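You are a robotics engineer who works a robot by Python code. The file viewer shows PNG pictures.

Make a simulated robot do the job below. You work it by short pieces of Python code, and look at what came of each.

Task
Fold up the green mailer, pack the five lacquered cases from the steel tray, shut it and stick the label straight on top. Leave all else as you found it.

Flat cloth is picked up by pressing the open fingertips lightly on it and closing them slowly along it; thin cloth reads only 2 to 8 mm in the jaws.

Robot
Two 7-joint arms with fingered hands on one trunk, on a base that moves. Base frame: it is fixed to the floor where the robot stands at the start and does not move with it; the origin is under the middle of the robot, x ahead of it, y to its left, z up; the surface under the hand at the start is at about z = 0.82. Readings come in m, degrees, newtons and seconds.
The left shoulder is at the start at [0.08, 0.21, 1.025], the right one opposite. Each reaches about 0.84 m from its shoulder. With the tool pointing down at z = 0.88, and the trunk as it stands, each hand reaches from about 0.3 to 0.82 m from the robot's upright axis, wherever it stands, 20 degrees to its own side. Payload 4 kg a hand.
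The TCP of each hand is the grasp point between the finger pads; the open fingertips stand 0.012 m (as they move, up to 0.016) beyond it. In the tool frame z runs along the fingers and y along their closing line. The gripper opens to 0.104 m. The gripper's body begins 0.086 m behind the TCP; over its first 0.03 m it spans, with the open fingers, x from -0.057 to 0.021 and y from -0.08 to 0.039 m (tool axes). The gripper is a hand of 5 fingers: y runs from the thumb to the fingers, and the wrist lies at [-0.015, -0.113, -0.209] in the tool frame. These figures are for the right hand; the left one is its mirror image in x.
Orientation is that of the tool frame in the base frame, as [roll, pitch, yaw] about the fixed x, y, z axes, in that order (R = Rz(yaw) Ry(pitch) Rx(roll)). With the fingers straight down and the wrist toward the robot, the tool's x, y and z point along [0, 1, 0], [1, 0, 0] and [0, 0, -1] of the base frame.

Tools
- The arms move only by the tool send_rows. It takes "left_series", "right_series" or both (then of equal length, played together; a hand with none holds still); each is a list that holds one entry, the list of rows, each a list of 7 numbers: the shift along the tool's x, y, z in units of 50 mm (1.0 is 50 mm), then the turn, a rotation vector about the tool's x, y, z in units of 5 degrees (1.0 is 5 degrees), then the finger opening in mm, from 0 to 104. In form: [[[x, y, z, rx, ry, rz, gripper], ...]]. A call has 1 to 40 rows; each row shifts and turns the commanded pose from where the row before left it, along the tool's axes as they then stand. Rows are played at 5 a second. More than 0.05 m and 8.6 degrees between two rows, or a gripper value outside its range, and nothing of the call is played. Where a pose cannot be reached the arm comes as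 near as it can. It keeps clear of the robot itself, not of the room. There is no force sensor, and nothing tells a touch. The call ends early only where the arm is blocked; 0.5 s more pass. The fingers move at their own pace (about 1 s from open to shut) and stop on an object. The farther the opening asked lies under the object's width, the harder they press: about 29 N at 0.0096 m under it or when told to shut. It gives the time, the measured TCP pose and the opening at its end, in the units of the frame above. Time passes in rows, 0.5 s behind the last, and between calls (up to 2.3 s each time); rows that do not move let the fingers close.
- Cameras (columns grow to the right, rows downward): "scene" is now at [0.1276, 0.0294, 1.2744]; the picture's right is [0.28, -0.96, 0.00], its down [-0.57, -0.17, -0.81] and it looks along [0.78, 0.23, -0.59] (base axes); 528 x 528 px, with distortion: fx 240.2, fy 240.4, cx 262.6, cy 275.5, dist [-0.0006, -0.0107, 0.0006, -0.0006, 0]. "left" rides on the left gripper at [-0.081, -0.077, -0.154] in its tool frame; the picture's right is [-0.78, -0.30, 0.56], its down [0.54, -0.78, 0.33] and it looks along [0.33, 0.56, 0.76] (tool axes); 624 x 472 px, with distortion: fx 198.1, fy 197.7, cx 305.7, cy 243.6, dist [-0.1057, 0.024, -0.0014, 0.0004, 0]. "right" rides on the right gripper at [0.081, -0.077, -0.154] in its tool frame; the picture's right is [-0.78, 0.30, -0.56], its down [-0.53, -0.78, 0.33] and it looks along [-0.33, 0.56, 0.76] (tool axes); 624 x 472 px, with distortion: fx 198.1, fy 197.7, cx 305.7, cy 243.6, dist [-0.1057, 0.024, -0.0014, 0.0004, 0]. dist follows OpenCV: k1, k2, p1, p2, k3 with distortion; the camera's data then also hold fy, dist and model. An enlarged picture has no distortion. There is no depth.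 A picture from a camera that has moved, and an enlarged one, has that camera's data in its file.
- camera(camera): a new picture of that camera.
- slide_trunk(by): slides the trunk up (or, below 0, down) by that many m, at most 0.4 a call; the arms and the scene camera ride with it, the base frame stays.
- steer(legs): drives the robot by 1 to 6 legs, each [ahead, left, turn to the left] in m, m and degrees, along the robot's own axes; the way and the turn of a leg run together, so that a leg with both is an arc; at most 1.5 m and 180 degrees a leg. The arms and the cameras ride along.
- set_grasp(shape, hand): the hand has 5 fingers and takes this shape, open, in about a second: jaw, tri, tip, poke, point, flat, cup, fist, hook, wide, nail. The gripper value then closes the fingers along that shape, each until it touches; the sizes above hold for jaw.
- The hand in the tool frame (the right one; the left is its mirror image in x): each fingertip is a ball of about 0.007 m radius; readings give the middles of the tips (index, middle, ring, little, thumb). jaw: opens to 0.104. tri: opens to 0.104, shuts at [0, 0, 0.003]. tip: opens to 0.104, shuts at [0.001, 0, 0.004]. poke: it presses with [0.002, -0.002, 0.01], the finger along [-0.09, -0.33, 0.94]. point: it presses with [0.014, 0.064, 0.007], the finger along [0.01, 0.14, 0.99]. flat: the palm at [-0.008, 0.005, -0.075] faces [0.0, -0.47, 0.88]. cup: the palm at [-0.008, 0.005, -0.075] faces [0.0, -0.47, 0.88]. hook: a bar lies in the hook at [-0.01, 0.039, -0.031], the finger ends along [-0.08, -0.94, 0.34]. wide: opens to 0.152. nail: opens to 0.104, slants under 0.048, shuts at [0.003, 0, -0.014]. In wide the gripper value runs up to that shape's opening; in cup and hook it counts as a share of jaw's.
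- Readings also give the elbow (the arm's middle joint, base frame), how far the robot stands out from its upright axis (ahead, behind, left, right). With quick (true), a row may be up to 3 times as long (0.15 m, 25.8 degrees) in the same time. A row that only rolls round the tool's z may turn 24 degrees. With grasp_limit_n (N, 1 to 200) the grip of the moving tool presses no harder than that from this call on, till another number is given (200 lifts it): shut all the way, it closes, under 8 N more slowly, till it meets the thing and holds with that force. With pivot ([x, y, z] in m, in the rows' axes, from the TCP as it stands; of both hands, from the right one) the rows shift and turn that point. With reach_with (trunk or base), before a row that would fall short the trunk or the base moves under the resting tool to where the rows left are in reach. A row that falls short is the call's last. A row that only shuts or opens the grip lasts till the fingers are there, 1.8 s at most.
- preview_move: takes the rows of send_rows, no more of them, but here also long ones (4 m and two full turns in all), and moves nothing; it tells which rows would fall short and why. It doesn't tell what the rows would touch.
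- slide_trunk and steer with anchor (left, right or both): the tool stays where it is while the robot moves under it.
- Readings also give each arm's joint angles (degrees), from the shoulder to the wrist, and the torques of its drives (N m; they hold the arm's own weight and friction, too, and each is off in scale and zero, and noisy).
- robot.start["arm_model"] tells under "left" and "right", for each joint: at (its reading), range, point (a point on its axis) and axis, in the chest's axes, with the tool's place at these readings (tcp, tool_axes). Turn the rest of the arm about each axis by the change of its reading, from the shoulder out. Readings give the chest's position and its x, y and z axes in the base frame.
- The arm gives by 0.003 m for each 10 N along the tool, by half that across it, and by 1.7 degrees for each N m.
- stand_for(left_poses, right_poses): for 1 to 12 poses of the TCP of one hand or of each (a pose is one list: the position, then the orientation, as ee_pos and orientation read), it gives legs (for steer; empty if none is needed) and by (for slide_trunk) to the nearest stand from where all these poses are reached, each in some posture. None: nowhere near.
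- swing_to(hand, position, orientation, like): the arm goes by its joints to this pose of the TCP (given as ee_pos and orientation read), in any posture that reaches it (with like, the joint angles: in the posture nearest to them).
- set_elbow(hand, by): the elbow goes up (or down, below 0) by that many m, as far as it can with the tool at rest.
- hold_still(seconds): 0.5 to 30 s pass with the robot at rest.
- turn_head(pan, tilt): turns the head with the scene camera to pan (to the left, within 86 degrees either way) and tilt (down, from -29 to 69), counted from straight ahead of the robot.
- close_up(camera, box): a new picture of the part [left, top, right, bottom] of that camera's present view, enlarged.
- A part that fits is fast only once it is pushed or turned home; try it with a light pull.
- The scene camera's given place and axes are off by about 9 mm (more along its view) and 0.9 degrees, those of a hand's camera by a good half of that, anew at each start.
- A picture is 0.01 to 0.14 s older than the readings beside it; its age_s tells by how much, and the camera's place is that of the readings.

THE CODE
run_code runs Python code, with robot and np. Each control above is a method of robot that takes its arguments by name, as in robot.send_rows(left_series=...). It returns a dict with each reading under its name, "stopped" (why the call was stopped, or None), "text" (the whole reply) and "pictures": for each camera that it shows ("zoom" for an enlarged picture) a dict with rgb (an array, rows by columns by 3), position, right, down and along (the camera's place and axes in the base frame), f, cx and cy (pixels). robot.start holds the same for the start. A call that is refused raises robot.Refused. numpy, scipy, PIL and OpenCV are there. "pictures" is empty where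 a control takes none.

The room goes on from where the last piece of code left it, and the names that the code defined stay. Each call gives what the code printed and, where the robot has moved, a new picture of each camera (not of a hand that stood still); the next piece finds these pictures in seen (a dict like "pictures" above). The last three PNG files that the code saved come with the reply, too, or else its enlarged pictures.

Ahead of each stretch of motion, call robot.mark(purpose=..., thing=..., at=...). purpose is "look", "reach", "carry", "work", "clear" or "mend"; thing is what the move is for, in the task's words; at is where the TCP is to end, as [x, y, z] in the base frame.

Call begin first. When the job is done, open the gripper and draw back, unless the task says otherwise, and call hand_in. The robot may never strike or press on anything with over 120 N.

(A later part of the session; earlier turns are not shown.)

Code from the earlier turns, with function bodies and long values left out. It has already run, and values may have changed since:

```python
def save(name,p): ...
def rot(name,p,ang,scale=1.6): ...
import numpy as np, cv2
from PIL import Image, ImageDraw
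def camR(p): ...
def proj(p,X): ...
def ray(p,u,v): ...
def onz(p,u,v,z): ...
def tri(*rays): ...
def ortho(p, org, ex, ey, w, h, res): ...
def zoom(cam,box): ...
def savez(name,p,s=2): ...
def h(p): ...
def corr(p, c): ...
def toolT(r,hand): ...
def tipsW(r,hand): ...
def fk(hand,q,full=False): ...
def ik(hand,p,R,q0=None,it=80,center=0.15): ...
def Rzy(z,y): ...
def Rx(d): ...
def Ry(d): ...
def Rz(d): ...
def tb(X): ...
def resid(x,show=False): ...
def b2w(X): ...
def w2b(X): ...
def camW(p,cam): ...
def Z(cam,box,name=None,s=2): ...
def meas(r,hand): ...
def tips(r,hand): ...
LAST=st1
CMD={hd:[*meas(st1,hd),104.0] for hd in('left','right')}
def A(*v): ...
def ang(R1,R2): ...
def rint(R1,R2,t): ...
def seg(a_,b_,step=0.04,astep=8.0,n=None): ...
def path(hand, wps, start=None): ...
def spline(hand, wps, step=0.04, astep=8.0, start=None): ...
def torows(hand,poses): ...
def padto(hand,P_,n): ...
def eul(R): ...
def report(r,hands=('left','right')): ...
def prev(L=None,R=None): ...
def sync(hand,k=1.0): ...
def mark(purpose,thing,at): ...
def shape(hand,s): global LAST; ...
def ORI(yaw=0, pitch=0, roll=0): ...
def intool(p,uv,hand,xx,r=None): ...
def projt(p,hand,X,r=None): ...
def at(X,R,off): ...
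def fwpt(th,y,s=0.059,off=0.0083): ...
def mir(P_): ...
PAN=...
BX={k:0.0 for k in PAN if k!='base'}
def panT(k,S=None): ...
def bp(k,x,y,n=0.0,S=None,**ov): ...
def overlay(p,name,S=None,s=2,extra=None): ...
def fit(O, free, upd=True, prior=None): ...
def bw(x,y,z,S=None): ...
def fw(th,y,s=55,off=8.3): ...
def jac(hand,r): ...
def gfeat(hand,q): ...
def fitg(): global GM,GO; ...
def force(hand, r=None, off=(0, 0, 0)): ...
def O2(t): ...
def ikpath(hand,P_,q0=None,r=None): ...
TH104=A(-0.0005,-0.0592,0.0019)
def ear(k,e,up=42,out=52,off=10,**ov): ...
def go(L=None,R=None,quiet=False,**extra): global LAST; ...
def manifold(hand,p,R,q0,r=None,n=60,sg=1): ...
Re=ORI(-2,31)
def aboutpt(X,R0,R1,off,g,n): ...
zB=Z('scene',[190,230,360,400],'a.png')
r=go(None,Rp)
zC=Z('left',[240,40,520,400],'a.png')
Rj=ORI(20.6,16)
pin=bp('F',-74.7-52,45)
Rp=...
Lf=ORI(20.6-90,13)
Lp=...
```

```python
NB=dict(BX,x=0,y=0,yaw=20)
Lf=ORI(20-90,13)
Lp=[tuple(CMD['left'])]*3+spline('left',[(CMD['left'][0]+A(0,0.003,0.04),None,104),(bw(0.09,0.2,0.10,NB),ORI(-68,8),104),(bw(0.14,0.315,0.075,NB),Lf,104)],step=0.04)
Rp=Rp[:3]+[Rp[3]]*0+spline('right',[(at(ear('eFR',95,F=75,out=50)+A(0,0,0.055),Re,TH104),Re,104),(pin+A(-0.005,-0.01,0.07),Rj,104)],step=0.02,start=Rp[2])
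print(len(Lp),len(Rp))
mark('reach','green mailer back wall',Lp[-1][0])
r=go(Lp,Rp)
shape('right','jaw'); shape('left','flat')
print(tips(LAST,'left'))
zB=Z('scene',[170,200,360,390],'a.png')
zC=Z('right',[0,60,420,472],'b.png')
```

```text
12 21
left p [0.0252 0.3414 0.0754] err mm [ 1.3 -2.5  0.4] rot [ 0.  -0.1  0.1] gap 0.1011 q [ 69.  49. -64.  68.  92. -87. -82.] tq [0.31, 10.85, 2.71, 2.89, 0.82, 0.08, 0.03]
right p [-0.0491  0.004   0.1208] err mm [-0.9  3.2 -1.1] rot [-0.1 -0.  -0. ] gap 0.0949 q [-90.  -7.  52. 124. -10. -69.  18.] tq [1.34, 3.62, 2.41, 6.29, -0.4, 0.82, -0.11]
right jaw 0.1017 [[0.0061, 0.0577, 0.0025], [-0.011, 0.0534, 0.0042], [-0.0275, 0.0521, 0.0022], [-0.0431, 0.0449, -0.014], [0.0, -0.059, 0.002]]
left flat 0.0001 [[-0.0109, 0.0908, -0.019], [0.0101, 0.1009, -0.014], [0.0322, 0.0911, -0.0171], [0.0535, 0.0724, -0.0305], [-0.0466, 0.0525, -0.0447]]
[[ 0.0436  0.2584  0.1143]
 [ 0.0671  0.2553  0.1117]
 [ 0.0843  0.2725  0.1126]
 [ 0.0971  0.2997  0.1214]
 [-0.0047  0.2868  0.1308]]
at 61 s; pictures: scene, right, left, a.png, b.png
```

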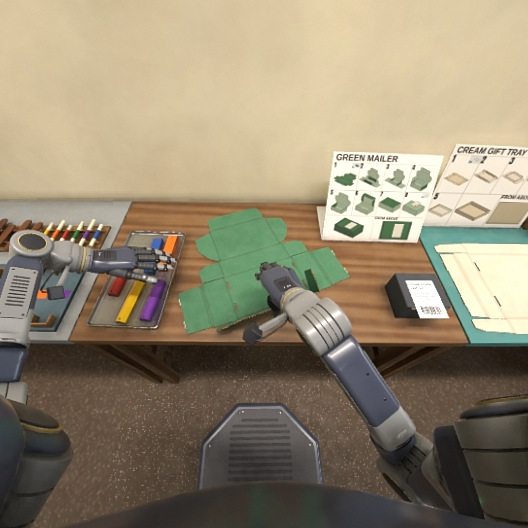

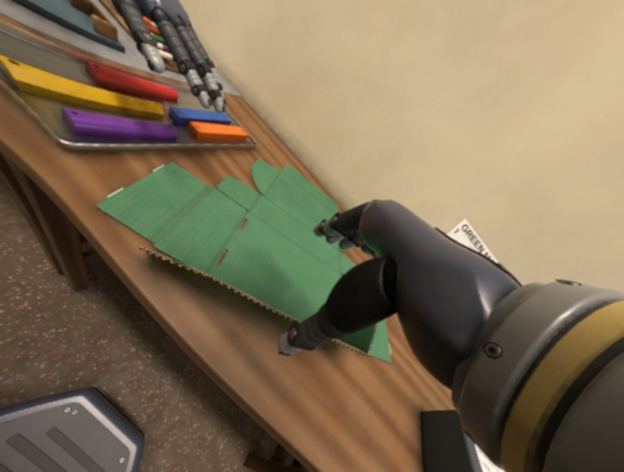

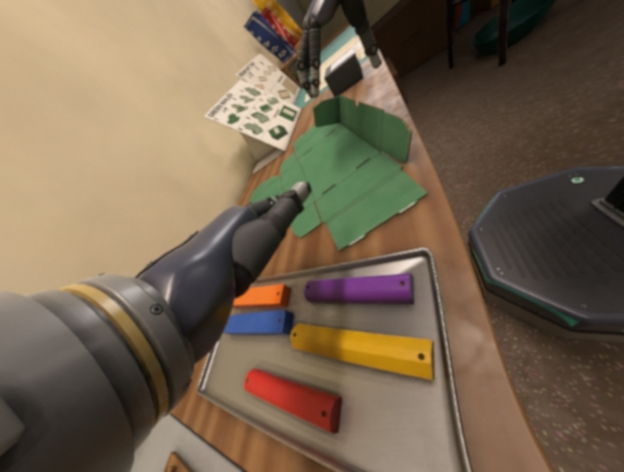

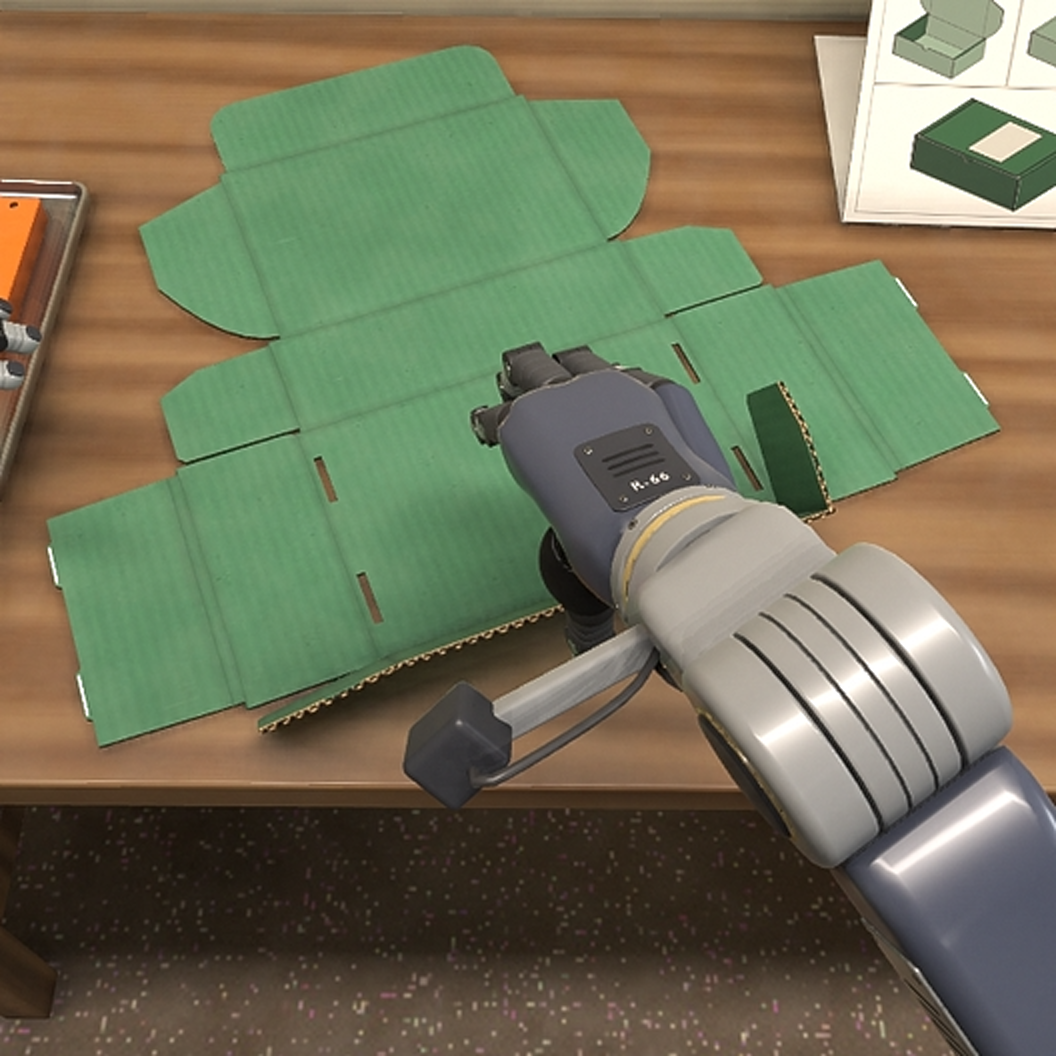

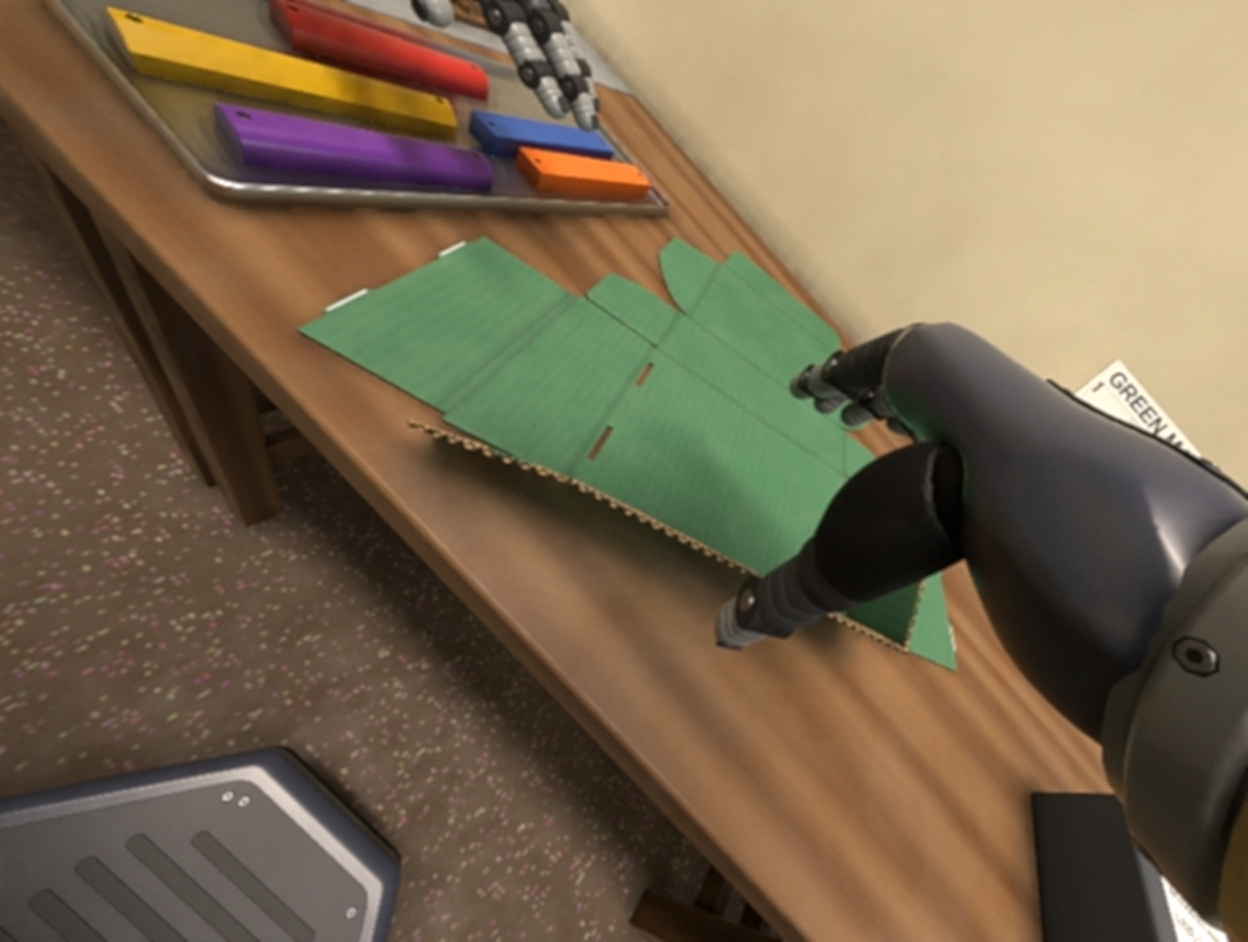

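```python
O=[(zB,(371,597),'base',(-39.5,112,1)),(zB,(326,479),'base',(39.5,112,1)),(zB,(686,363),'base',(39.5,-112,1)),(zB,(880,260),'iR',(68.4,-261,1)),(zB,(1000,429),'iR',(-68.4,-261,1)),(zB,(99,745),'iL',(-68.4,261,1)),(zB,(47,520),'iL',(68.4,261,1)),(zB,(139,229),'dL',(261.5,167,1)),(zB,(831,513),'F',(-143,-115)),(zB,(781,383),'eFR',(-125.4,-185)),(zB,(748,393),'eFR',(-81,-185)),(zB,(260,729),'eFL',(-125.4,185)),
(zC,(601,442),'base',(-39.5,112,1)),(zC,(645,374),'base',(39.5,112,1)),(zC,(299,330),'iL',(-68.4,261,1)),(zC,(957,669),'iR',(-68.4,-261,1)),(zC,(908,650),'F',(-143,-115)),(zC,(409,424),'eFL',(-125.4,185))]
fit(O,['x','y','z','yaw','F','eFL','eFR'])
sync('left',.7);sync('right',.7)
FLAT=np.array(LAST['left_fingertips'])*[-1,1,1]
def chain(P_,rad,n=3):
    out=[]
    for i in range(len(P_)-1):
        for t in np.arange(n)/n: out.append([*(np.array(P_[i])*(1-t)+np.array(P_[i+1])*t),rad[i]*(1-t)+rad[i+1]*t])
    return out+[[*P_[-1],rad[-1]]]
MCP=[A(0.009,0.030,-0.077),A(-0.011,0.030,-0.080),A(-0.029,0.026,-0.082),A(-0.045,0.020,-0.086)]
def finger(m,tip,da,L=(0.045,0.026,0.017)):
    d=tip-A(0,np.sin(np.radians(da)),np.cos(np.radians(da)))*L[2]; v=d-m; D=np.linalg.norm(v); u=v/D
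    x=min((L[0]**2-L[1]**2+D*D)/(2*D),D*0.64) ; hh=np.sqrt(max(L[0]**2-x*x,0)) if D<L[0]+L[1] else 0
    nrm=A(0,u[2],-u[1]); return [m,m+u*x+nrm*hh,d,tip]
def handS(shape_,g=104):
    S={}; f=min(g,104)/104
    if shape_=='flat':
        for i in range(4): S['f%d'%i]=chain([MCP[i],MCP[i]+(FLAT[i]-MCP[i])*.52+A(0,.002,-.002),FLAT[i]],[.011,.0095,.007],4)
        S['th']=chain([A(0.015,-0.03,-0.1),A(0.038,0.005,-0.073),A(0.045,0.033,-0.056),FLAT[4]],[.016,.013,.0095,.0075])
    else:
        curl={1:[MCP[1],A(-.01,.028,-.034),A(-.01,.004,-.030),A(-.009,-.003,-.047)],2:[MCP[2],A(-.026,.021,-.039),A(-.025,-.002,-.038),A(-.025,-.007,-.055)],3:[MCP[3],A(-.04,.018,-.048),A(-.038,-.002,-.047),A(-.037,-.008,-.062)]}
        if shape_=='nail' and g<=48:
            it=A(0.001,g/2000+.0066,-0.0138); tt=A(0.001,-g/2000-.0075,-0.0148)
            S['f0']=chain(finger(MCP[0],it,-70),[.011,.0095,.008,.007]); S['th']=chain([A(0,-0.02,-0.09),A(0,-0.03-g/2600,-0.054),tt+A(0,-.0215,-.0065),tt],[.016,.013,.0095,.0075])
        else:
            sh=np.array([[0.006,0.007,0.004],[-0.011,0.007,0.004],[-0.027,0.008,0],[-0.042,0.01,-0.012],[0,-0.008,0.003]]); op=np.array([[0.006,0.059,0.003],[-0.011,0.059,0.004],[-0.028,0.06,0],[-0.043,0.057,-0.019],[0,-0.06,0.002]]); T_=sh+(op-sh)*f
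            if shape_!='jaw': T_[0,0]=0.001
            for i in range(4 if shape_=='jaw' else 1): S['f%d'%i]=chain(finger(MCP[i],T_[i],-30+45*f,(0.045,0.026,0.017) if i<3 else (.038,.022,.016)),[.011,.0095,.008,.007])
            S['th']=chain([A(0,-0.018,-0.088),A(0,-0.018-.019*f,-0.048),T_[4]+A(0,-.005+.014*f,-.021),T_[4]],[.016,.013,.0095,.0075])
        if shape_!='jaw':
            for i in curl: S['f%d'%i]=chain(curl[i],[.011,.0095,.008,.007])
    S['palm']=[[x,y,z,rr] for x in(0.004,-0.018,-0.04) for y,z,rr in((0.022,-0.086,0.016),(0.0,-0.098,0.018),(-0.028,-0.11,0.021))]
    S['wrist']=[[-0.015,-0.05,-0.128,0.032],[-0.015,-0.08,-0.166,0.038],[-0.015,-0.113,-0.209,0.048]]
    S['cam']=[[0.085,-0.083,-0.163,0.024],[0.05,-0.08,-0.16,0.012]]
    return {k:np.array(v) for k,v in S.items()}
def handW(hand,p,R,shape_,g=104):
    m=A(-1 if hand=='left' else 1,1,1)
    return {k:np.hstack([(v[:,:3]*m)@R.T+p,v[:,3:]]) for k,v in handS(shape_,g).items()}
def pandist(k,Q,S=None):
    R,t=panT(k,S); L=(Q[:,:3]-t)@R*1000; poly=np.array(PAN[k][3],'float32')
    d2=np.array([max(0,-cv2.pointPolygonTest(poly,(float(x),float(y)),True)) for x,y in L[:,:2]])
    return np.hypot(d2,L[:,2])-1.3-Q[:,3]*1000,L
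def clear(hand,p,R,shape_,g=104,S=None,lim=4,pans=None):
    H=handW(hand,p,R,shape_,g); out=[]
    for nm,Q in H.items():
        for k in (pans or PAN):
            d,L=pandist(k,Q,S); i=d.argmin()
            if d[i]<lim: out.append('%s-%s %.0f(n%+.0f)'%(nm,k,d[i],L[i,2]))
        zz=(Q[:,2]-Q[:,3])*1000
        if zz.min()<lim: out.append('%s-table %.0f'%(nm,zz.min()))
        t=zz[(Q[:,1]+Q[:,3]>0.29)]-24
        if len(t) and t.min()<10: out.append('%s-tray %.0f'%(nm,t.min()))
        t=zz[(Q[:,1]-Q[:,3]<-0.365)&(Q[:,0]-Q[:,3]<0.06)&(Q[:,0]+Q[:,3]>-0.09)]-73
        if len(t) and t.min()<10: out.append('%s-printer %.0f'%(nm,t.min()))
        if ((Q[:,1]-Q[:,3]<-0.195)&(Q[:,0]+Q[:,3]>0.235+0.3*Q[:,2])).any(): out.append(nm+'-sheet')
    return out
def hh(Lpose,Ls,Rpose,Rs):
    a_=np.vstack(list(handW('left',Lpose[0],Lpose[1],Ls,Lpose[2]).values())); b_=np.vstack(list(handW('right',Rpose[0],Rpose[1],Rs,Rpose[2]).values()))
    return round(float((np.linalg.norm(a_[:,None,:3]-b_[None,:,:3],axis=2)-a_[:,None,3]-b_[None,:,3]).min()*1000))
def drawhand(p,name,hands,s=2):
    im=cv2.resize(np.asarray(p['rgb']).astype('uint8'),None,fx=s,fy=s,interpolation=cv2.INTER_CUBIC)
    for H in hands:
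        for Q in H.values():
            for q in Q:
                u=(proj(p,q[:3])[0]+.5)*s-.5; dep=(q[:3]-p['position'])@p['along']
                if dep>0.03 and np.abs(u).max()<5000: cv2.circle(im,(int(u[0]),int(u[1])),int(q[3]/dep*p['f']*s),(255,255,0),1)
    Image.fromarray(im).save(name)
z_=Z('scene',[0,200,200,340]); drawhand(z_,'a.png',[handW('left',*meas(LAST,'left'),'flat')])
z_=Z('left',[250,0,450,150]); drawhand(z_,'b.png',[handW('right',*meas(LAST,'right'),'jaw')])
drawhand(zB,'c.png',[handW('right',*meas(LAST,'right'),'jaw')])
```

```text
{'x': 57.1, 'y': 0.4, 'z': 2.7, 'yaw': 20.6, 'F': 61.3, 'eFL': -7.1, 'eFR': 87.6} res mm [1.4 1.1 0.3 0.4 0.6 1.1 1.  1.5 2.1 0.7 0.8 1.6 0.6 0.2 1.2 1.1 0.9 0.9]
at 61 s; pictures: a.png, b.png, c.png
```

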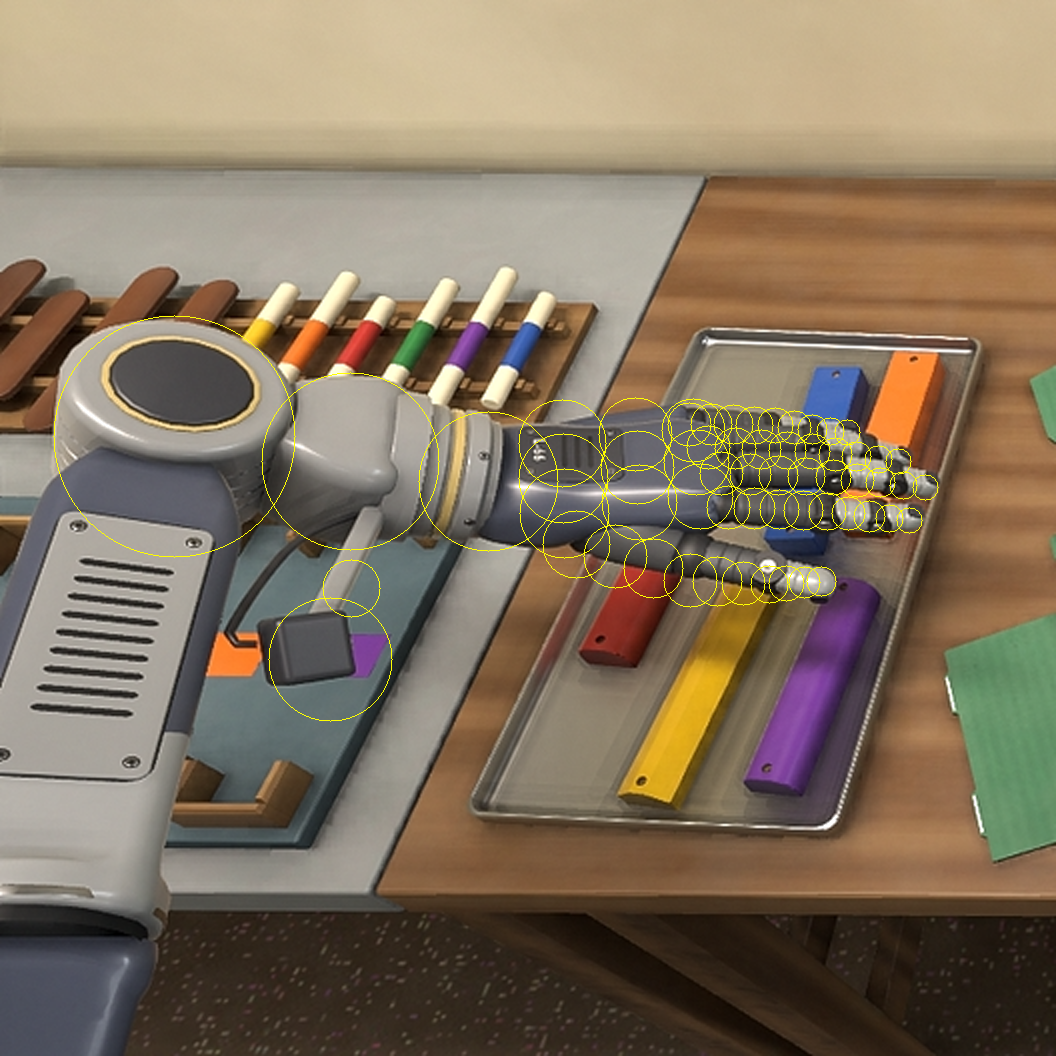

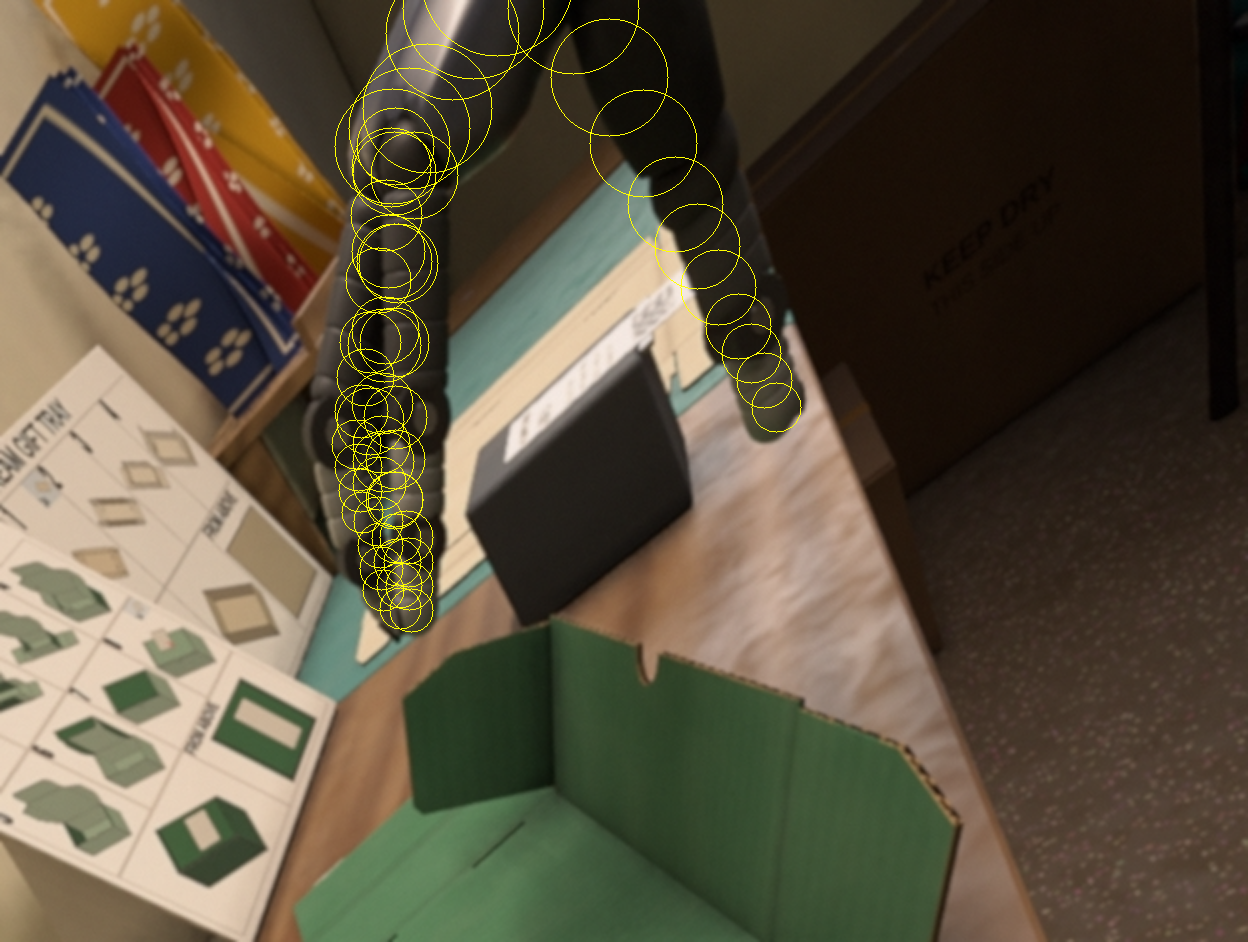

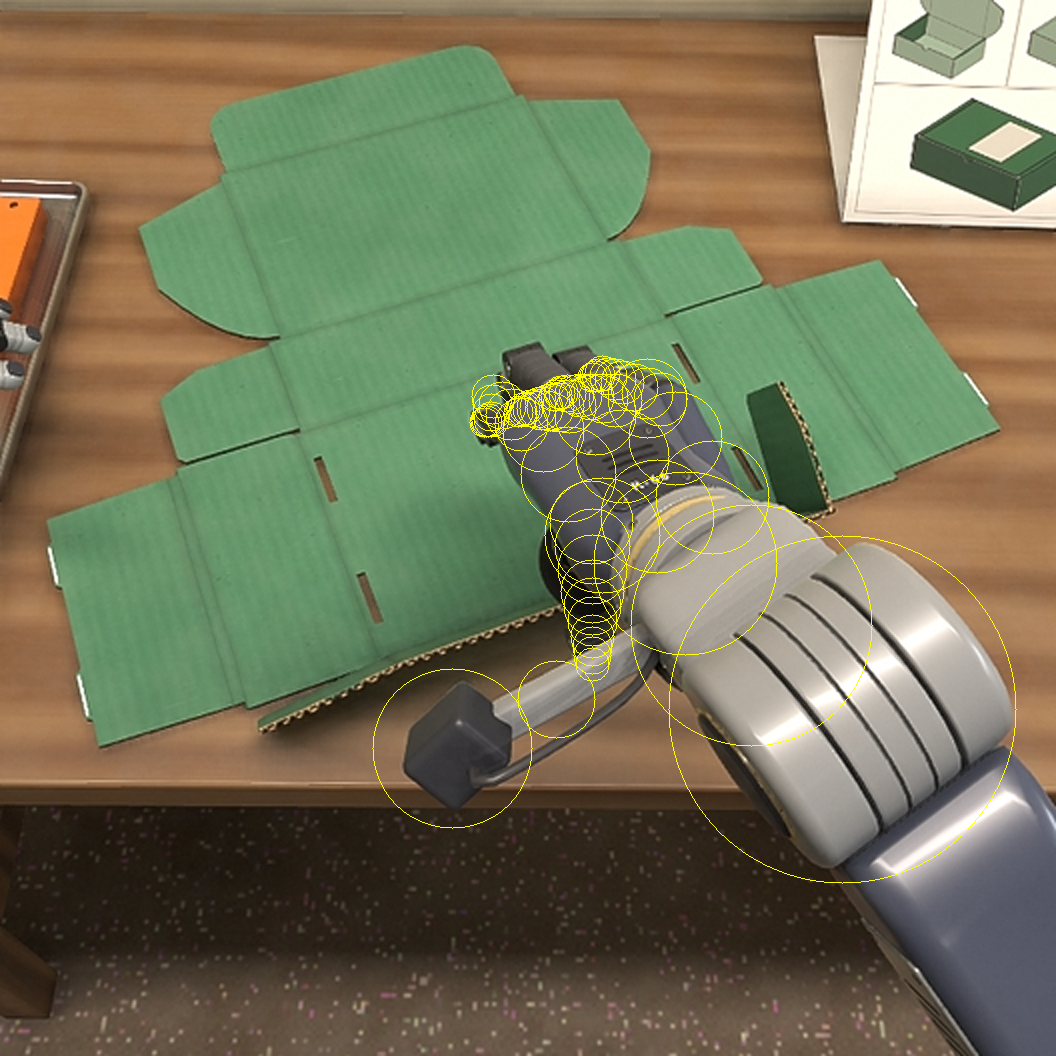

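```python
FLATL=FLAT*[-1,1,1]; IXF=FLATL[0]
NB=dict(BX,x=0,y=0,yaw=20,z=2)
def flatR(head,tilt,roll,S=None):
    # head: heading in the blank frame; tilt: palm axis below level; roll: thumb down (left hand)
    S=S or NB; R0=ORI(0,28.1); return Rz(S['yaw']+head)@Ry(tilt)@Rx(roll)@R0
print((flatR(-90,10,40)@(FLATL[4]-IXF)), flatR(-90,10,0)@(FLATL[4]-IXF))
for th,head,tilt,roll,rr,yy in [(20,-92,10,0,62,100),(30,-94,12,10,64,100),(45,-96,16,25,64,98),(60,-97,20,38,64,98),(75,-98,24,48,63,98),(90,-98,28,56,62,98),(110,-98,34,62,60,98),(135,-98,40,66,60,98)]:
    S=dict(NB,B=th); R_=flatR(head,tilt,roll); X=bp('B',74.7+rr,yy,-8.3,S=S); p=at(X,R_,IXF)
    print(th,X.round(3),clear('left',p,R_,'flat',S=S,lim=0),ikpath('left',[(p,R_,104)]*3)[-1])
for nm,R_,g,X in [('shut',ORI(20,15),10,(-0.025,0.085)),('shut30',ORI(50,15,10),10,(-0.025,0.085)),('spread',ORI(95,0,-22),90,(-0.022,0.04)),('spread60',ORI(80,0,-20),80,(-0.025,0.045))]:
    p=bw(*X,0.0125,NB)
    for th in (120,135): print(nm,th,clear('right',p,R_,'jaw',g,S=dict(NB,B=th),lim=0,pans=['F','B','lid','dL','dR','tuck','eFR']))
    print(ikpath('right',[(p,R_,104)]*3)[-1])
```

```text
[-0.0451  0.0353 -0.0111] [-0.0487  0.0295  0.0125]
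20 [0.093 0.14  0.015] ['f0-B -7(n+1)', 'f0-eBL -9(n+1)', 'f0-lid -2(n-4)', 'f0-dL -2(n+1)', 'f1-lid -3(n-7)', 'f1-dL -8(n-2)', 'f2-dL -10(n+1)', 'f3-dL -9(n-2)'] (array([ 45.,  40., -55.,  49.,  90., -72., -94.]), np.float64(0.0), np.float64(0.0))
30 [0.092 0.14  0.027] ['f0-B -7(n+1)', 'f0-eBL -6(n+1)', 'f0-lid -4(n-4)', 'f0-dL -5(n+1)', 'f1-lid -3(n-7)', 'f1-dL -8(n-2)', 'f2-dL -10(n+1)', 'f3-dL -10(n+2)'] (array([ 48.,  40., -58.,  56.,  87., -70., -98.]), np.float64(0.0), np.float64(0.0))
45 [0.085 0.135 0.041] ['f0-B -8(n+0)', 'f0-eBL -4(n+0)', 'f0-lid -4(n-4)', 'f0-dL -7(n+0)', 'f1-lid -5(n-2)', 'f1-dL -8(n+2)', 'f2-dL -11(n-0)', 'f3-dL -11(n+0)', 'palm-dL -6(n+11)'] (array([  53.,   38.,  -62.,   67.,   82.,  -66., -104.]), np.float64(0.0), np.float64(0.0))
60 [0.074 0.131 0.053] ['f0-B -6(n-1)', 'f0-eBL -2(n-1)', 'f0-lid -4(n-5)', 'f0-dL -9(n-1)', 'f1-lid -6(n-4)', 'f1-dL -11(n+0)', 'f2-dL -11(n-1)', 'f3-dL -10(n-1)', 'palm-dL -13(n+4)'] (array([  58.,   37.,  -66.,   77.,   77.,  -64., -109.]), np.float64(0.0), np.float64(0.0))
75 [0.06  0.126 0.061] ['f0-B -4(n-3)', 'f0-eBL -1(n-3)', 'f0-lid -3(n-6)', 'f0-dL -10(n+0)', 'f1-lid -3(n-7)', 'f1-dL -11(n-0)', 'f2-dL -8(n-4)', 'f3-dL -2(n-10)', 'th-eBL -0(n+10)', 'palm-dL -15(n+2)'] (array([  62.,   36.,  -71.,   85.,   72.,  -62., -113.]), np.float64(0.0), np.float64(0.0))
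90 [0.044 0.12  0.064] ['f0-B -3(n-5)', 'f0-lid -2(n-7)', 'f0-dL -11(n-1)', 'f1-dL -5(n-8)', 'th-eBL -3(n+7)', 'palm-dL -9(n-0)'] (array([  67.,   35.,  -76.,   93.,   67.,  -61., -115.]), np.float64(0.0), np.float64(0.0))
110 [0.025 0.113 0.061] ['f0-B -0(n-9)', 'f0-dL -0(n-10)', 'th-eBL -5(n+4)'] (array([  70.,   37.,  -84.,  100.,   60.,  -59., -112.]), np.float64(0.0), np.float64(0.0))
135 [0.002 0.105 0.05 ] ['th-eBL -0(n-5)'] (array([  72.,   40.,  -93.,  106.,   52.,  -58., -106.]), np.float64(0.0), np.float64(0.0))
shut 120 ['th-table -1']
shut 135 ['f0-lid -11(n-1)', 'f1-lid -9(n-3)', 'f2-lid -12(n-0)', 'f3-lid -10(n+3)', 'th-table -1', 'palm-lid -16(n+1)']
(array([-57.,  -3.,   9., 101., -27., -52.,  36.]), np.float64(0.0), np.float64(0.0))
shut30 120 ['th-table -1']
shut30 135 ['f0-lid -10(n-3)', 'f1-lid -11(n-0)', 'f2-lid -11(n+1)', 'f3-lid -11(n-1)', 'th-table -1', 'palm-lid -17(n-2)', 'wrist-lid -8(n+26)', 'wrist-tuck -20(n+29)']
(array([-58.,  -1.,  35.,  97.,  34., -55., -31.]), np.float64(0.0), np.float64(0.0))
spread 120 []
spread 135 ['f2-lid -10(n+1)', 'f3-B -4(n+4)', 'f3-lid -9(n+0)', 'palm-lid -16(n+6)', 'wrist-lid -28(n+5)', 'wrist-tuck -35(n-4)']
(array([-59.,   9.,  45.,  96.,  28., -78., -89.]), np.float64(0.0), np.float64(0.0))
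spread60 120 []
spread60 135 ['f1-lid -5(n+7)', 'f2-lid -11(n-1)', 'f3-B -7(n+2)', 'f3-lid -8(n-1)', 'palm-lid -16(n+1)', 'wrist-lid -23(n+10)', 'wrist-tuck -36(n+4)']
(array([-59.,   5.,  37., 100.,  20., -69., -66.]), np.float64(0.0), np.float64(0.0))
at 61 s; pictures: none, as the robot has not moved
```

```python
Rj=ORI(20.6,29); pin=bp('F',-74.7-48,45)
Rp=spline('right',[(pin-Rj[:,2]*0.035,Rj,50),(pin,Rj,30)],step=0.018)
Rp+=[(pin,Rj,0)]
UP=dict(NB,x=6,z=0,ry=17.5,B=5,lid=4,tuck=2,F=61)
UP['z']=2-bp('tuck',353,0,S=UP)[2]*1000
print(UP['z'],[bp(k,x,0,S=UP).round(3) for k,x in(('base',-74),('base',74),('B',133),('lid',200))])
pin2=bp('F',-74.7-48,45,S=UP); Rj2=ORI(20,12)
Rq=spline('right',[(pin+(pin2-pin)*A(0.25,0.25,0.45),rint(Rj,Rj2,0.45),0),(pin2,Rj2,0)],step=0.015,start=Rp[-1])
print(pin,pin2); prev(None,Rp+Rq)
mark('reach','green mailer front wall',pin)
r=go(None,Rp,grasp_limit_n=14); print(r['right_fingertips'])
mark('carry','green mailer',pin2)
r=go(None,Rq)
zB=Z('scene',[160,200,350,390]); overlay(zB,'a.png',UP)
zC=Z('left',[230,40,450,280]); overlay(zC,'b.png',UP)
```

```text
68.19097696390436 [array([-0.06 , -0.024,  0.09 ]), array([0.072, 0.024, 0.046]), array([0.126, 0.044, 0.033]), array([0.189, 0.066, 0.022])]
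[-0.0503  0.0081  0.0448] [-0.0853  0.0146  0.1377]
every row is in reach
right fingertips at the last pose, as now bent (base frame): [[0.777, 0.308, 0.969], [0.779, 0.291, 0.968], [0.778, 0.274, 0.972], [0.772, 0.259, 0.99], [0.663, 0.303, 0.945]]
right p [-0.0511  0.008   0.0467] err mm [-0.9 -0.1  1.9] rot [-0.3  0.1  0.1] gap 0.0 q [-80. -24.  28. 111. -40. -40.  58.] tq [1.16, 2.18, 3.03, 7.0, -0.64, 0.56, 0.01]
[[0.0049, 0.0042, 0.0045], [-0.0111, 0.0052, 0.0036], [-0.0276, 0.0036, 0.0004], [-0.0427, 0.0024, -0.012], [0.0, -0.0079, 0.0037]]
right p [-0.0863  0.0133  0.1394] err mm [-1.  -1.4  1.7] rot [-0.2 -0.1  0.2] gap 0.0 q [-86.  -2.  43. 129. -16. -81.  19.] tq [1.44, 5.1, 1.86, 5.18, -0.47, 0.97, -0.07]
at 66 s; pictures: scene, right, a.png, b.png
```

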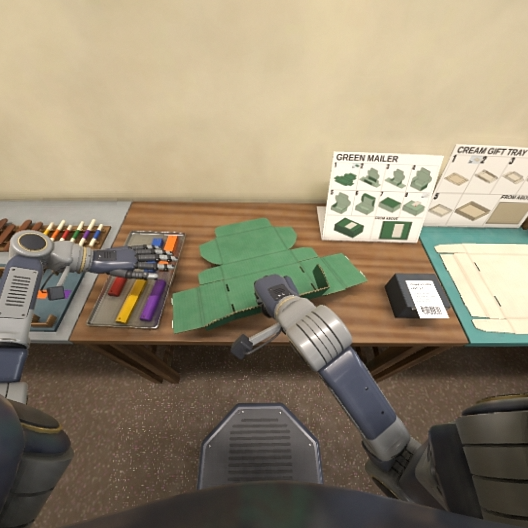

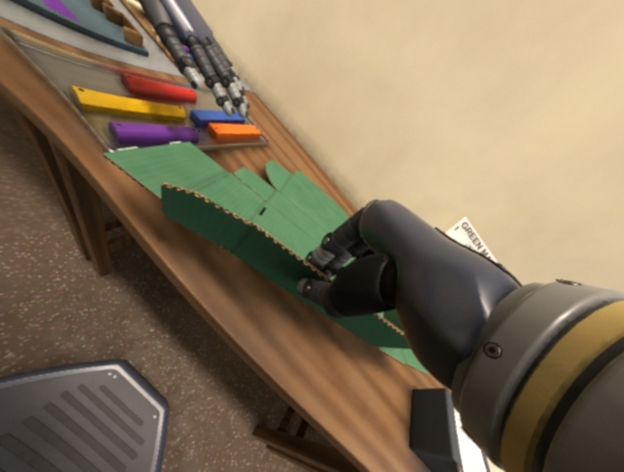

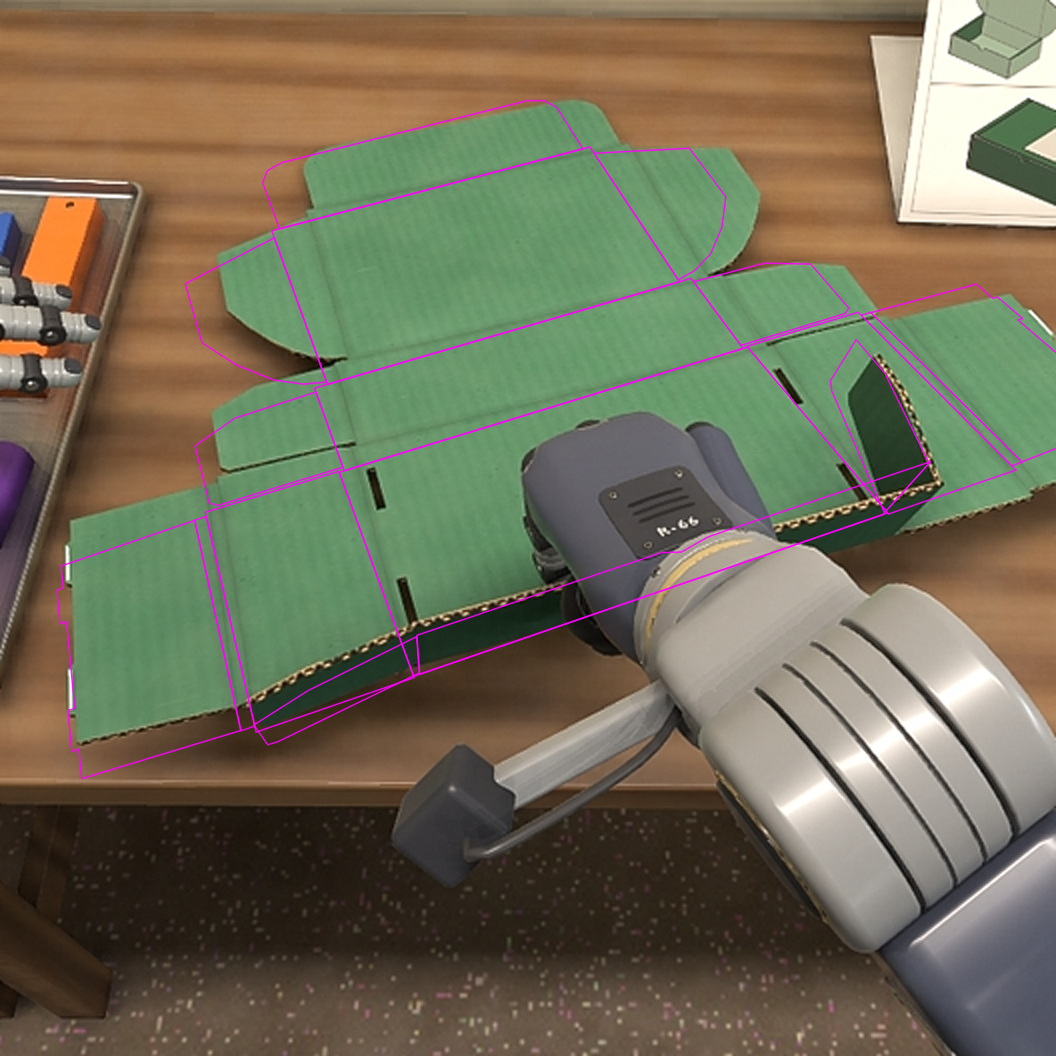

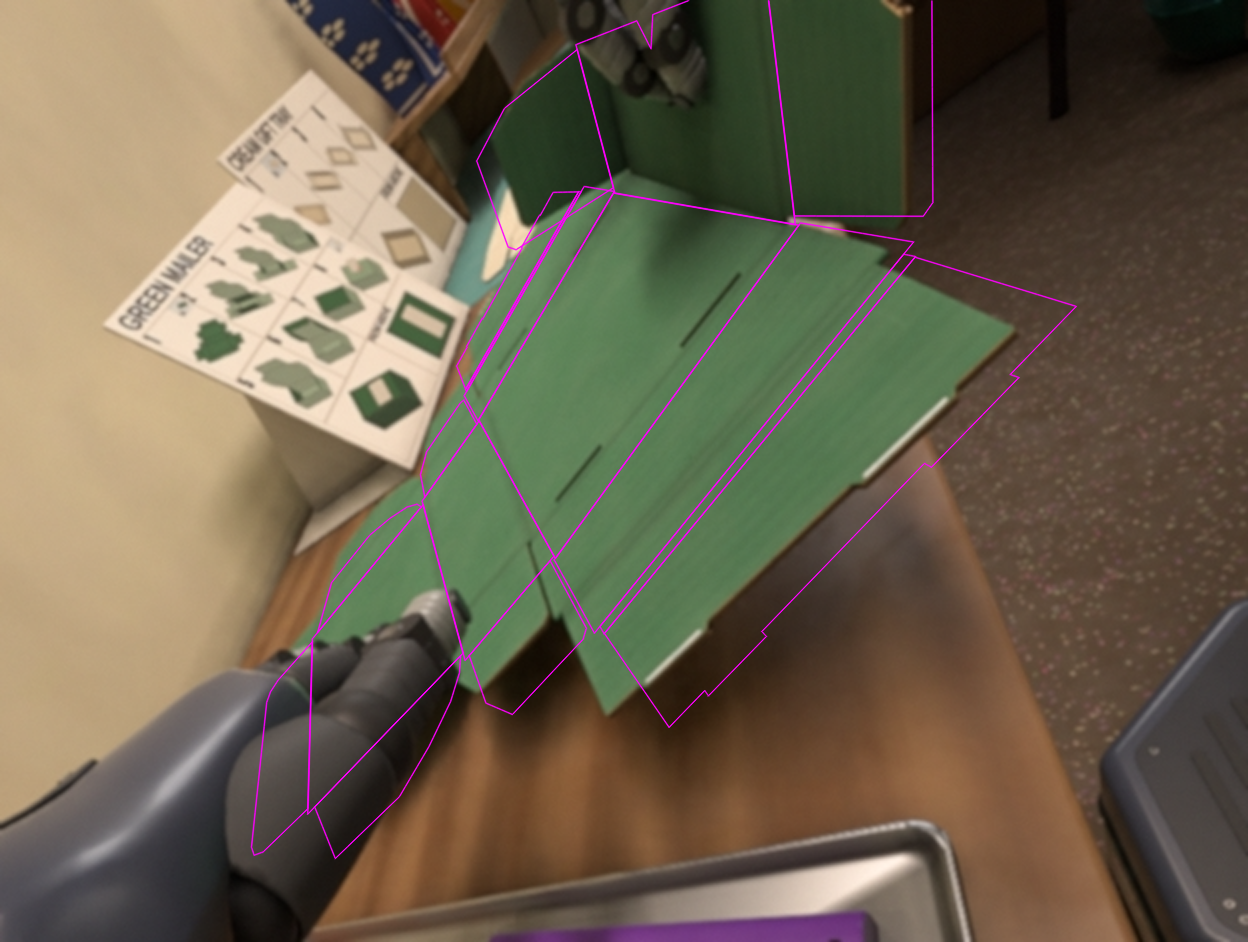

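```python
BXflat=dict(BX); BX.update(UP)
O=[(zB,(376,488),'base',(39.5,112,1)),(zB,(788,386),'base',(39.5,-112,1)),(zB,(77,742),'iL',(-68.4,261,1)),(zB,(71,520),'iL',(68.4,261,1)),(zB,(217,257),'dL',(261.5,167,1)),(zB,(728,149),'dR',(261.5,-167,1)),(zB,(941,483),'F',(-143,-115)),(zB,(879,355),'eFR',(-125.4,-185)),(zB,(1009,294),'iR',(68.4,-261,1)),(zB,(212,412),'eBL',(126.5,185,1)),(zB,(347,358),'lid',(145,107.5,1)),(zB,(307,210),'lid',(289.5,107.5,1)),(zB,(249,704),'eFL',(-125.4,185)),
(zC,(711,310),'base',(-39.5,112,1)),(zC,(578,473),'base',(39.5,112,1)),(zC,(1016,327),'iL',(-68.4,261,1)),(zC,(608,714),'iL',(68.4,261,1)),(zC,(479,691),'eBL',(126.5,185,1)),(zC,(529,541),'base',(76,116,1)),(zC,(627,170),'base',(-74.7,-115,1)),(zC,(905,13),'eFL',(-125.4,185))]
fit(O,['x','y','z','yaw','rx','ry','F','B','lid','sL','sR','eFL','eFR'])
for k,x,y in [('eBL',81,185),('eBL',126,185),('eBL',139,161),('B',137,105),('dL',160,135),('dL',180,152),('dL',206,167),('tuck',353,86),('tuck',353,-86),('iL',68,261),('iR',68,-261)]: print(k,x,y,bp(k,x,y).round(3))
overlay(zB,'a.png');overlay(zC,'b.png')
```

```text
{'x': 4.0, 'y': -6.1, 'z': 74.0, 'yaw': 16.3, 'rx': -0.0, 'ry': 14.5, 'F': 64.0, 'B': 2.9, 'lid': 0.8, 'sL': 0.8, 'sR': -0.4, 'eFL': -7.1, 'eFR': 86.9} res mm [1.1 1.1 1.5 2.1 0.9 1.4 1.5 0.4 1.8 0.8 0.2 1.3 1.3 0.9 0.8 1.4 1.  2.  0.6 1.5 0.8]
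eBL 81 185 [0.027 0.193 0.054]
eBL 126 185 [0.07  0.206 0.045]
eBL 139 161 [0.089 0.186 0.042]
B 137 105 [0.103 0.132 0.043]
dL 160 135 [0.116 0.167 0.038]
dL 180 152 [0.13  0.189 0.034]
dL 206 167 [0.15  0.211 0.03 ]
tuck 353 86 [0.312 0.173 0.004]
tuck 353 -86 [0.36  0.008 0.004]
iL 68 261 [-0.006  0.263  0.059]
iR 68 -261 [ 0.14  -0.238  0.056]
at 66 s; pictures: a.png, b.png
```

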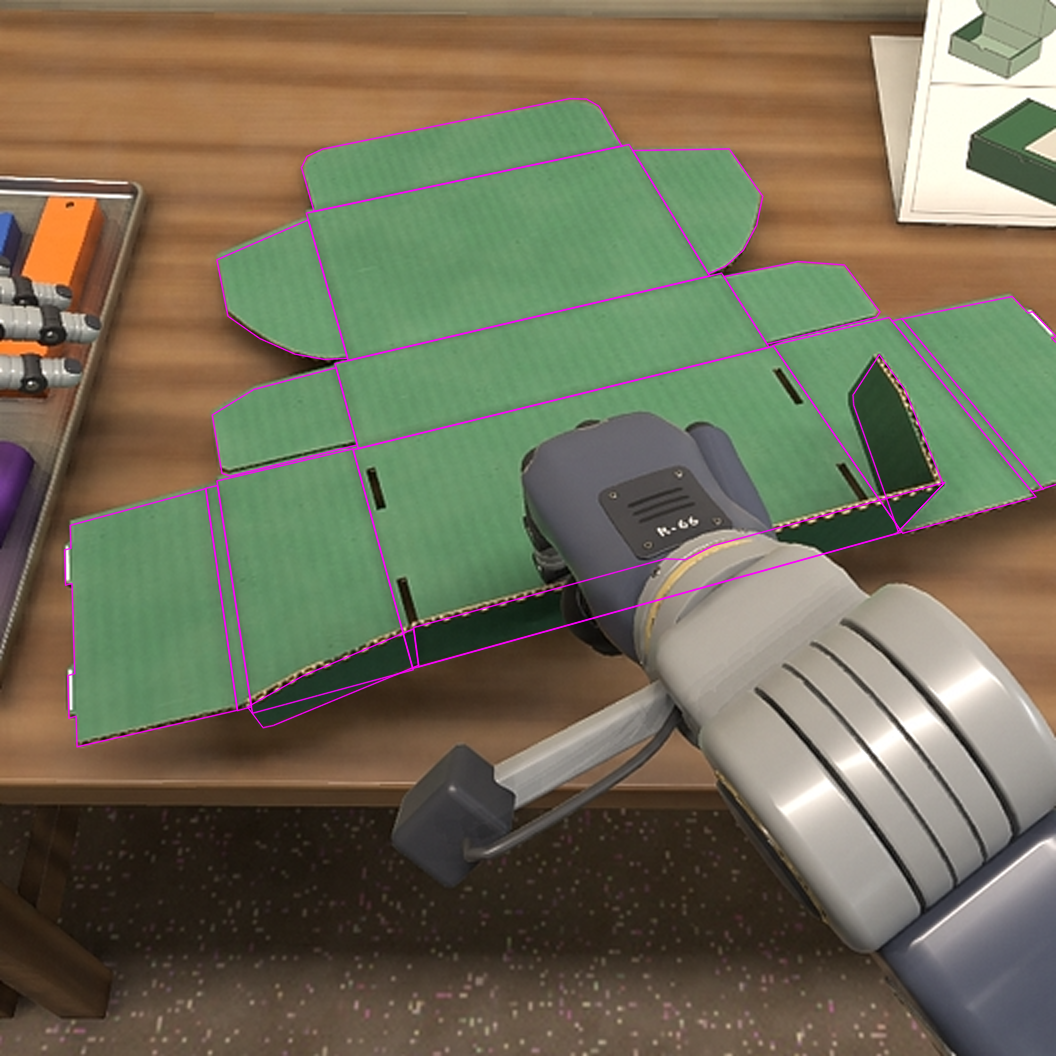

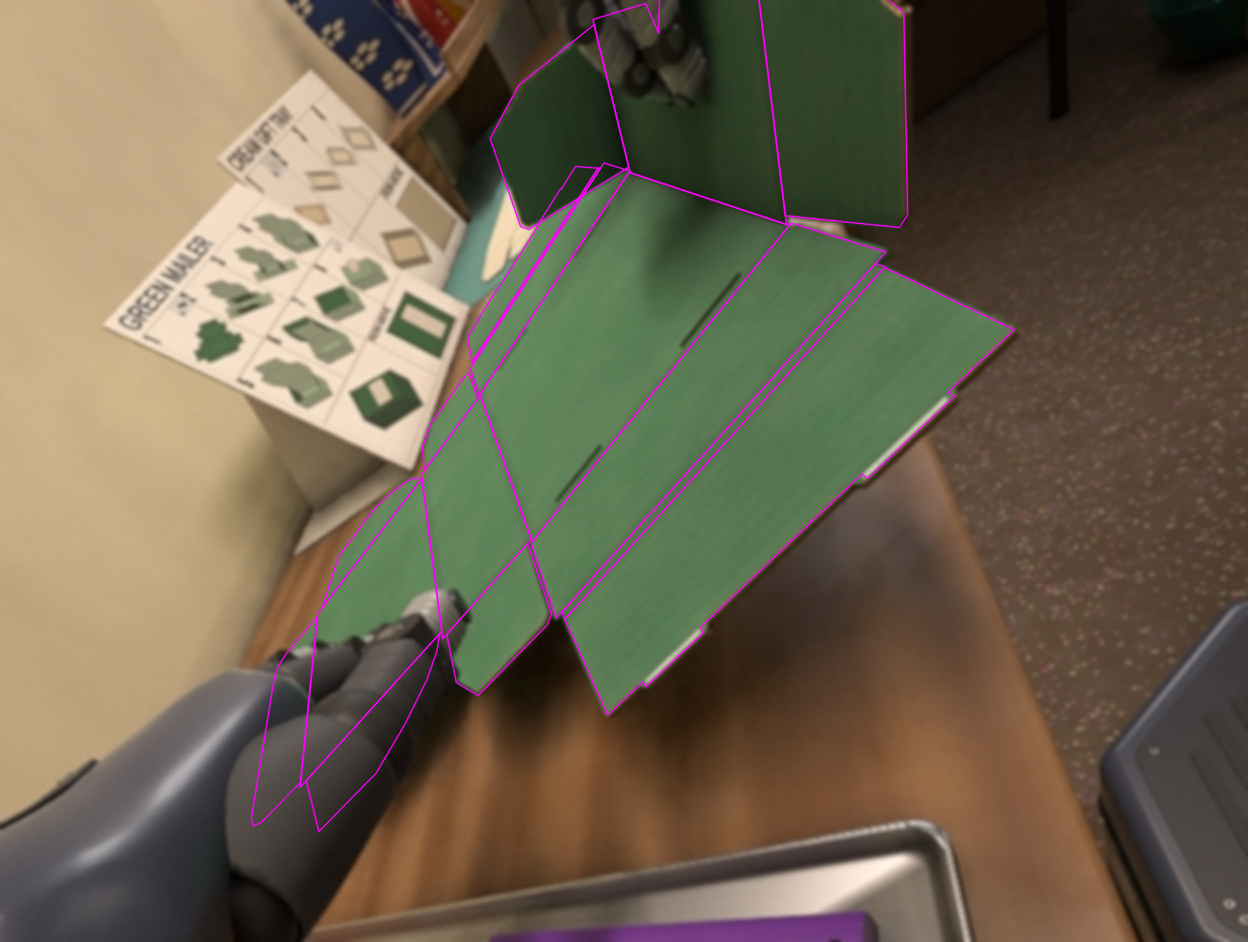

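```python
NB=dict(BXflat,x=0,y=-7,yaw=16.3,z=2,F=62)
for dry in (0,3.5):
    U2=dict(BX,ry=BX['ry']+dry); t0=bp('tuck',353,0); t1=bp('tuck',353,0,S=U2); U2['z']+=(t0-t1)[2]*1000
    print(dry,bp('F',-74.7-48,45,S=U2)-bp('F',-74.7-48,45))
    for tilt in (6,9):
      for yy in (215,170,130,103):
        R_=flatR(-90,tilt,0,NB); X=bw(0.133,yy/1000,0.014,NB); p=at(X,R_,IXF)
        print('  ',tilt,yy,clear('left',p,R_,'flat',S=U2,lim=3))
```

```text
0 [0. 0. 0.]
   6 215 ['f0-tray 1', 'f1-tray 2', 'f2-tray -1', 'f3-tray -9', 'th-tray -7', 'palm-tray 9', 'wrist-tray 6']
   6 170 ['th-tray -5', 'palm-tray 9', 'wrist-tray 6']
   6 130 ['f0-eBL -2(n-8)', 'f2-dL 1(n-8)', 'f3-dL -2(n-5)', 'th-tray 4', 'palm-tray 9', 'wrist-tray 6']
   6 103 ['f0-eBL -10(n-2)', 'f1-dL -3(n-7)', 'f2-dL -8(n-3)', 'f3-dL -10(n-0)', 'palm-eBL -2(n+8)', 'palm-tray 9', 'wrist-tray 6']
   9 215 ['f0-tray 3', 'f1-tray 5', 'f2-tray 1', 'f3-tray -4', 'th-tray -4']
   9 170 ['th-tray -0']
   9 130 ['f0-eBL -4(n-6)', 'f2-dL -0(n-7)', 'f3-dL -4(n-3)']
   9 103 ['f0-eBL -10(n+2)', 'f1-dL -5(n-5)', 'f2-dL -10(n-1)', 'f3-dL -8(n+2)', 'th-eBL 3(n-15)', 'palm-eBL -0(n+12)']
3.5 [0.004  0.0012 0.0259]
   6 215 ['f0-tray 1', 'f1-tray 2', 'f2-tray -1', 'f3-tray -9', 'th-tray -7', 'palm-tray 9', 'wrist-tray 6']
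   6 170 ['th-tray -5', 'palm-tray 9', 'wrist-tray 6']
   6 130 ['th-tray 4', 'palm-tray 9', 'wrist-tray 6']
   6 103 ['f0-eBL 2(n-10)', 'f2-dL -2(n-9)', 'f3-dL -7(n-2)', 'palm-eBL 1(n-4)', 'palm-tray 9', 'wrist-tray 6']
   9 215 ['f0-tray 3', 'f1-tray 5', 'f2-tray 1', 'f3-tray -4', 'th-tray -4']
   9 170 ['th-tray -0']
   9 130 ['f3-dL 2(n-11)']
   9 103 ['f0-eBL -2(n-6)', 'f1-dL 3(n-12)', 'f2-dL -5(n-7)', 'f3-dL -9(n-2)', 'palm-eBL -1(n+1)']
at 66 s; pictures: none, as the robot has not moved
```

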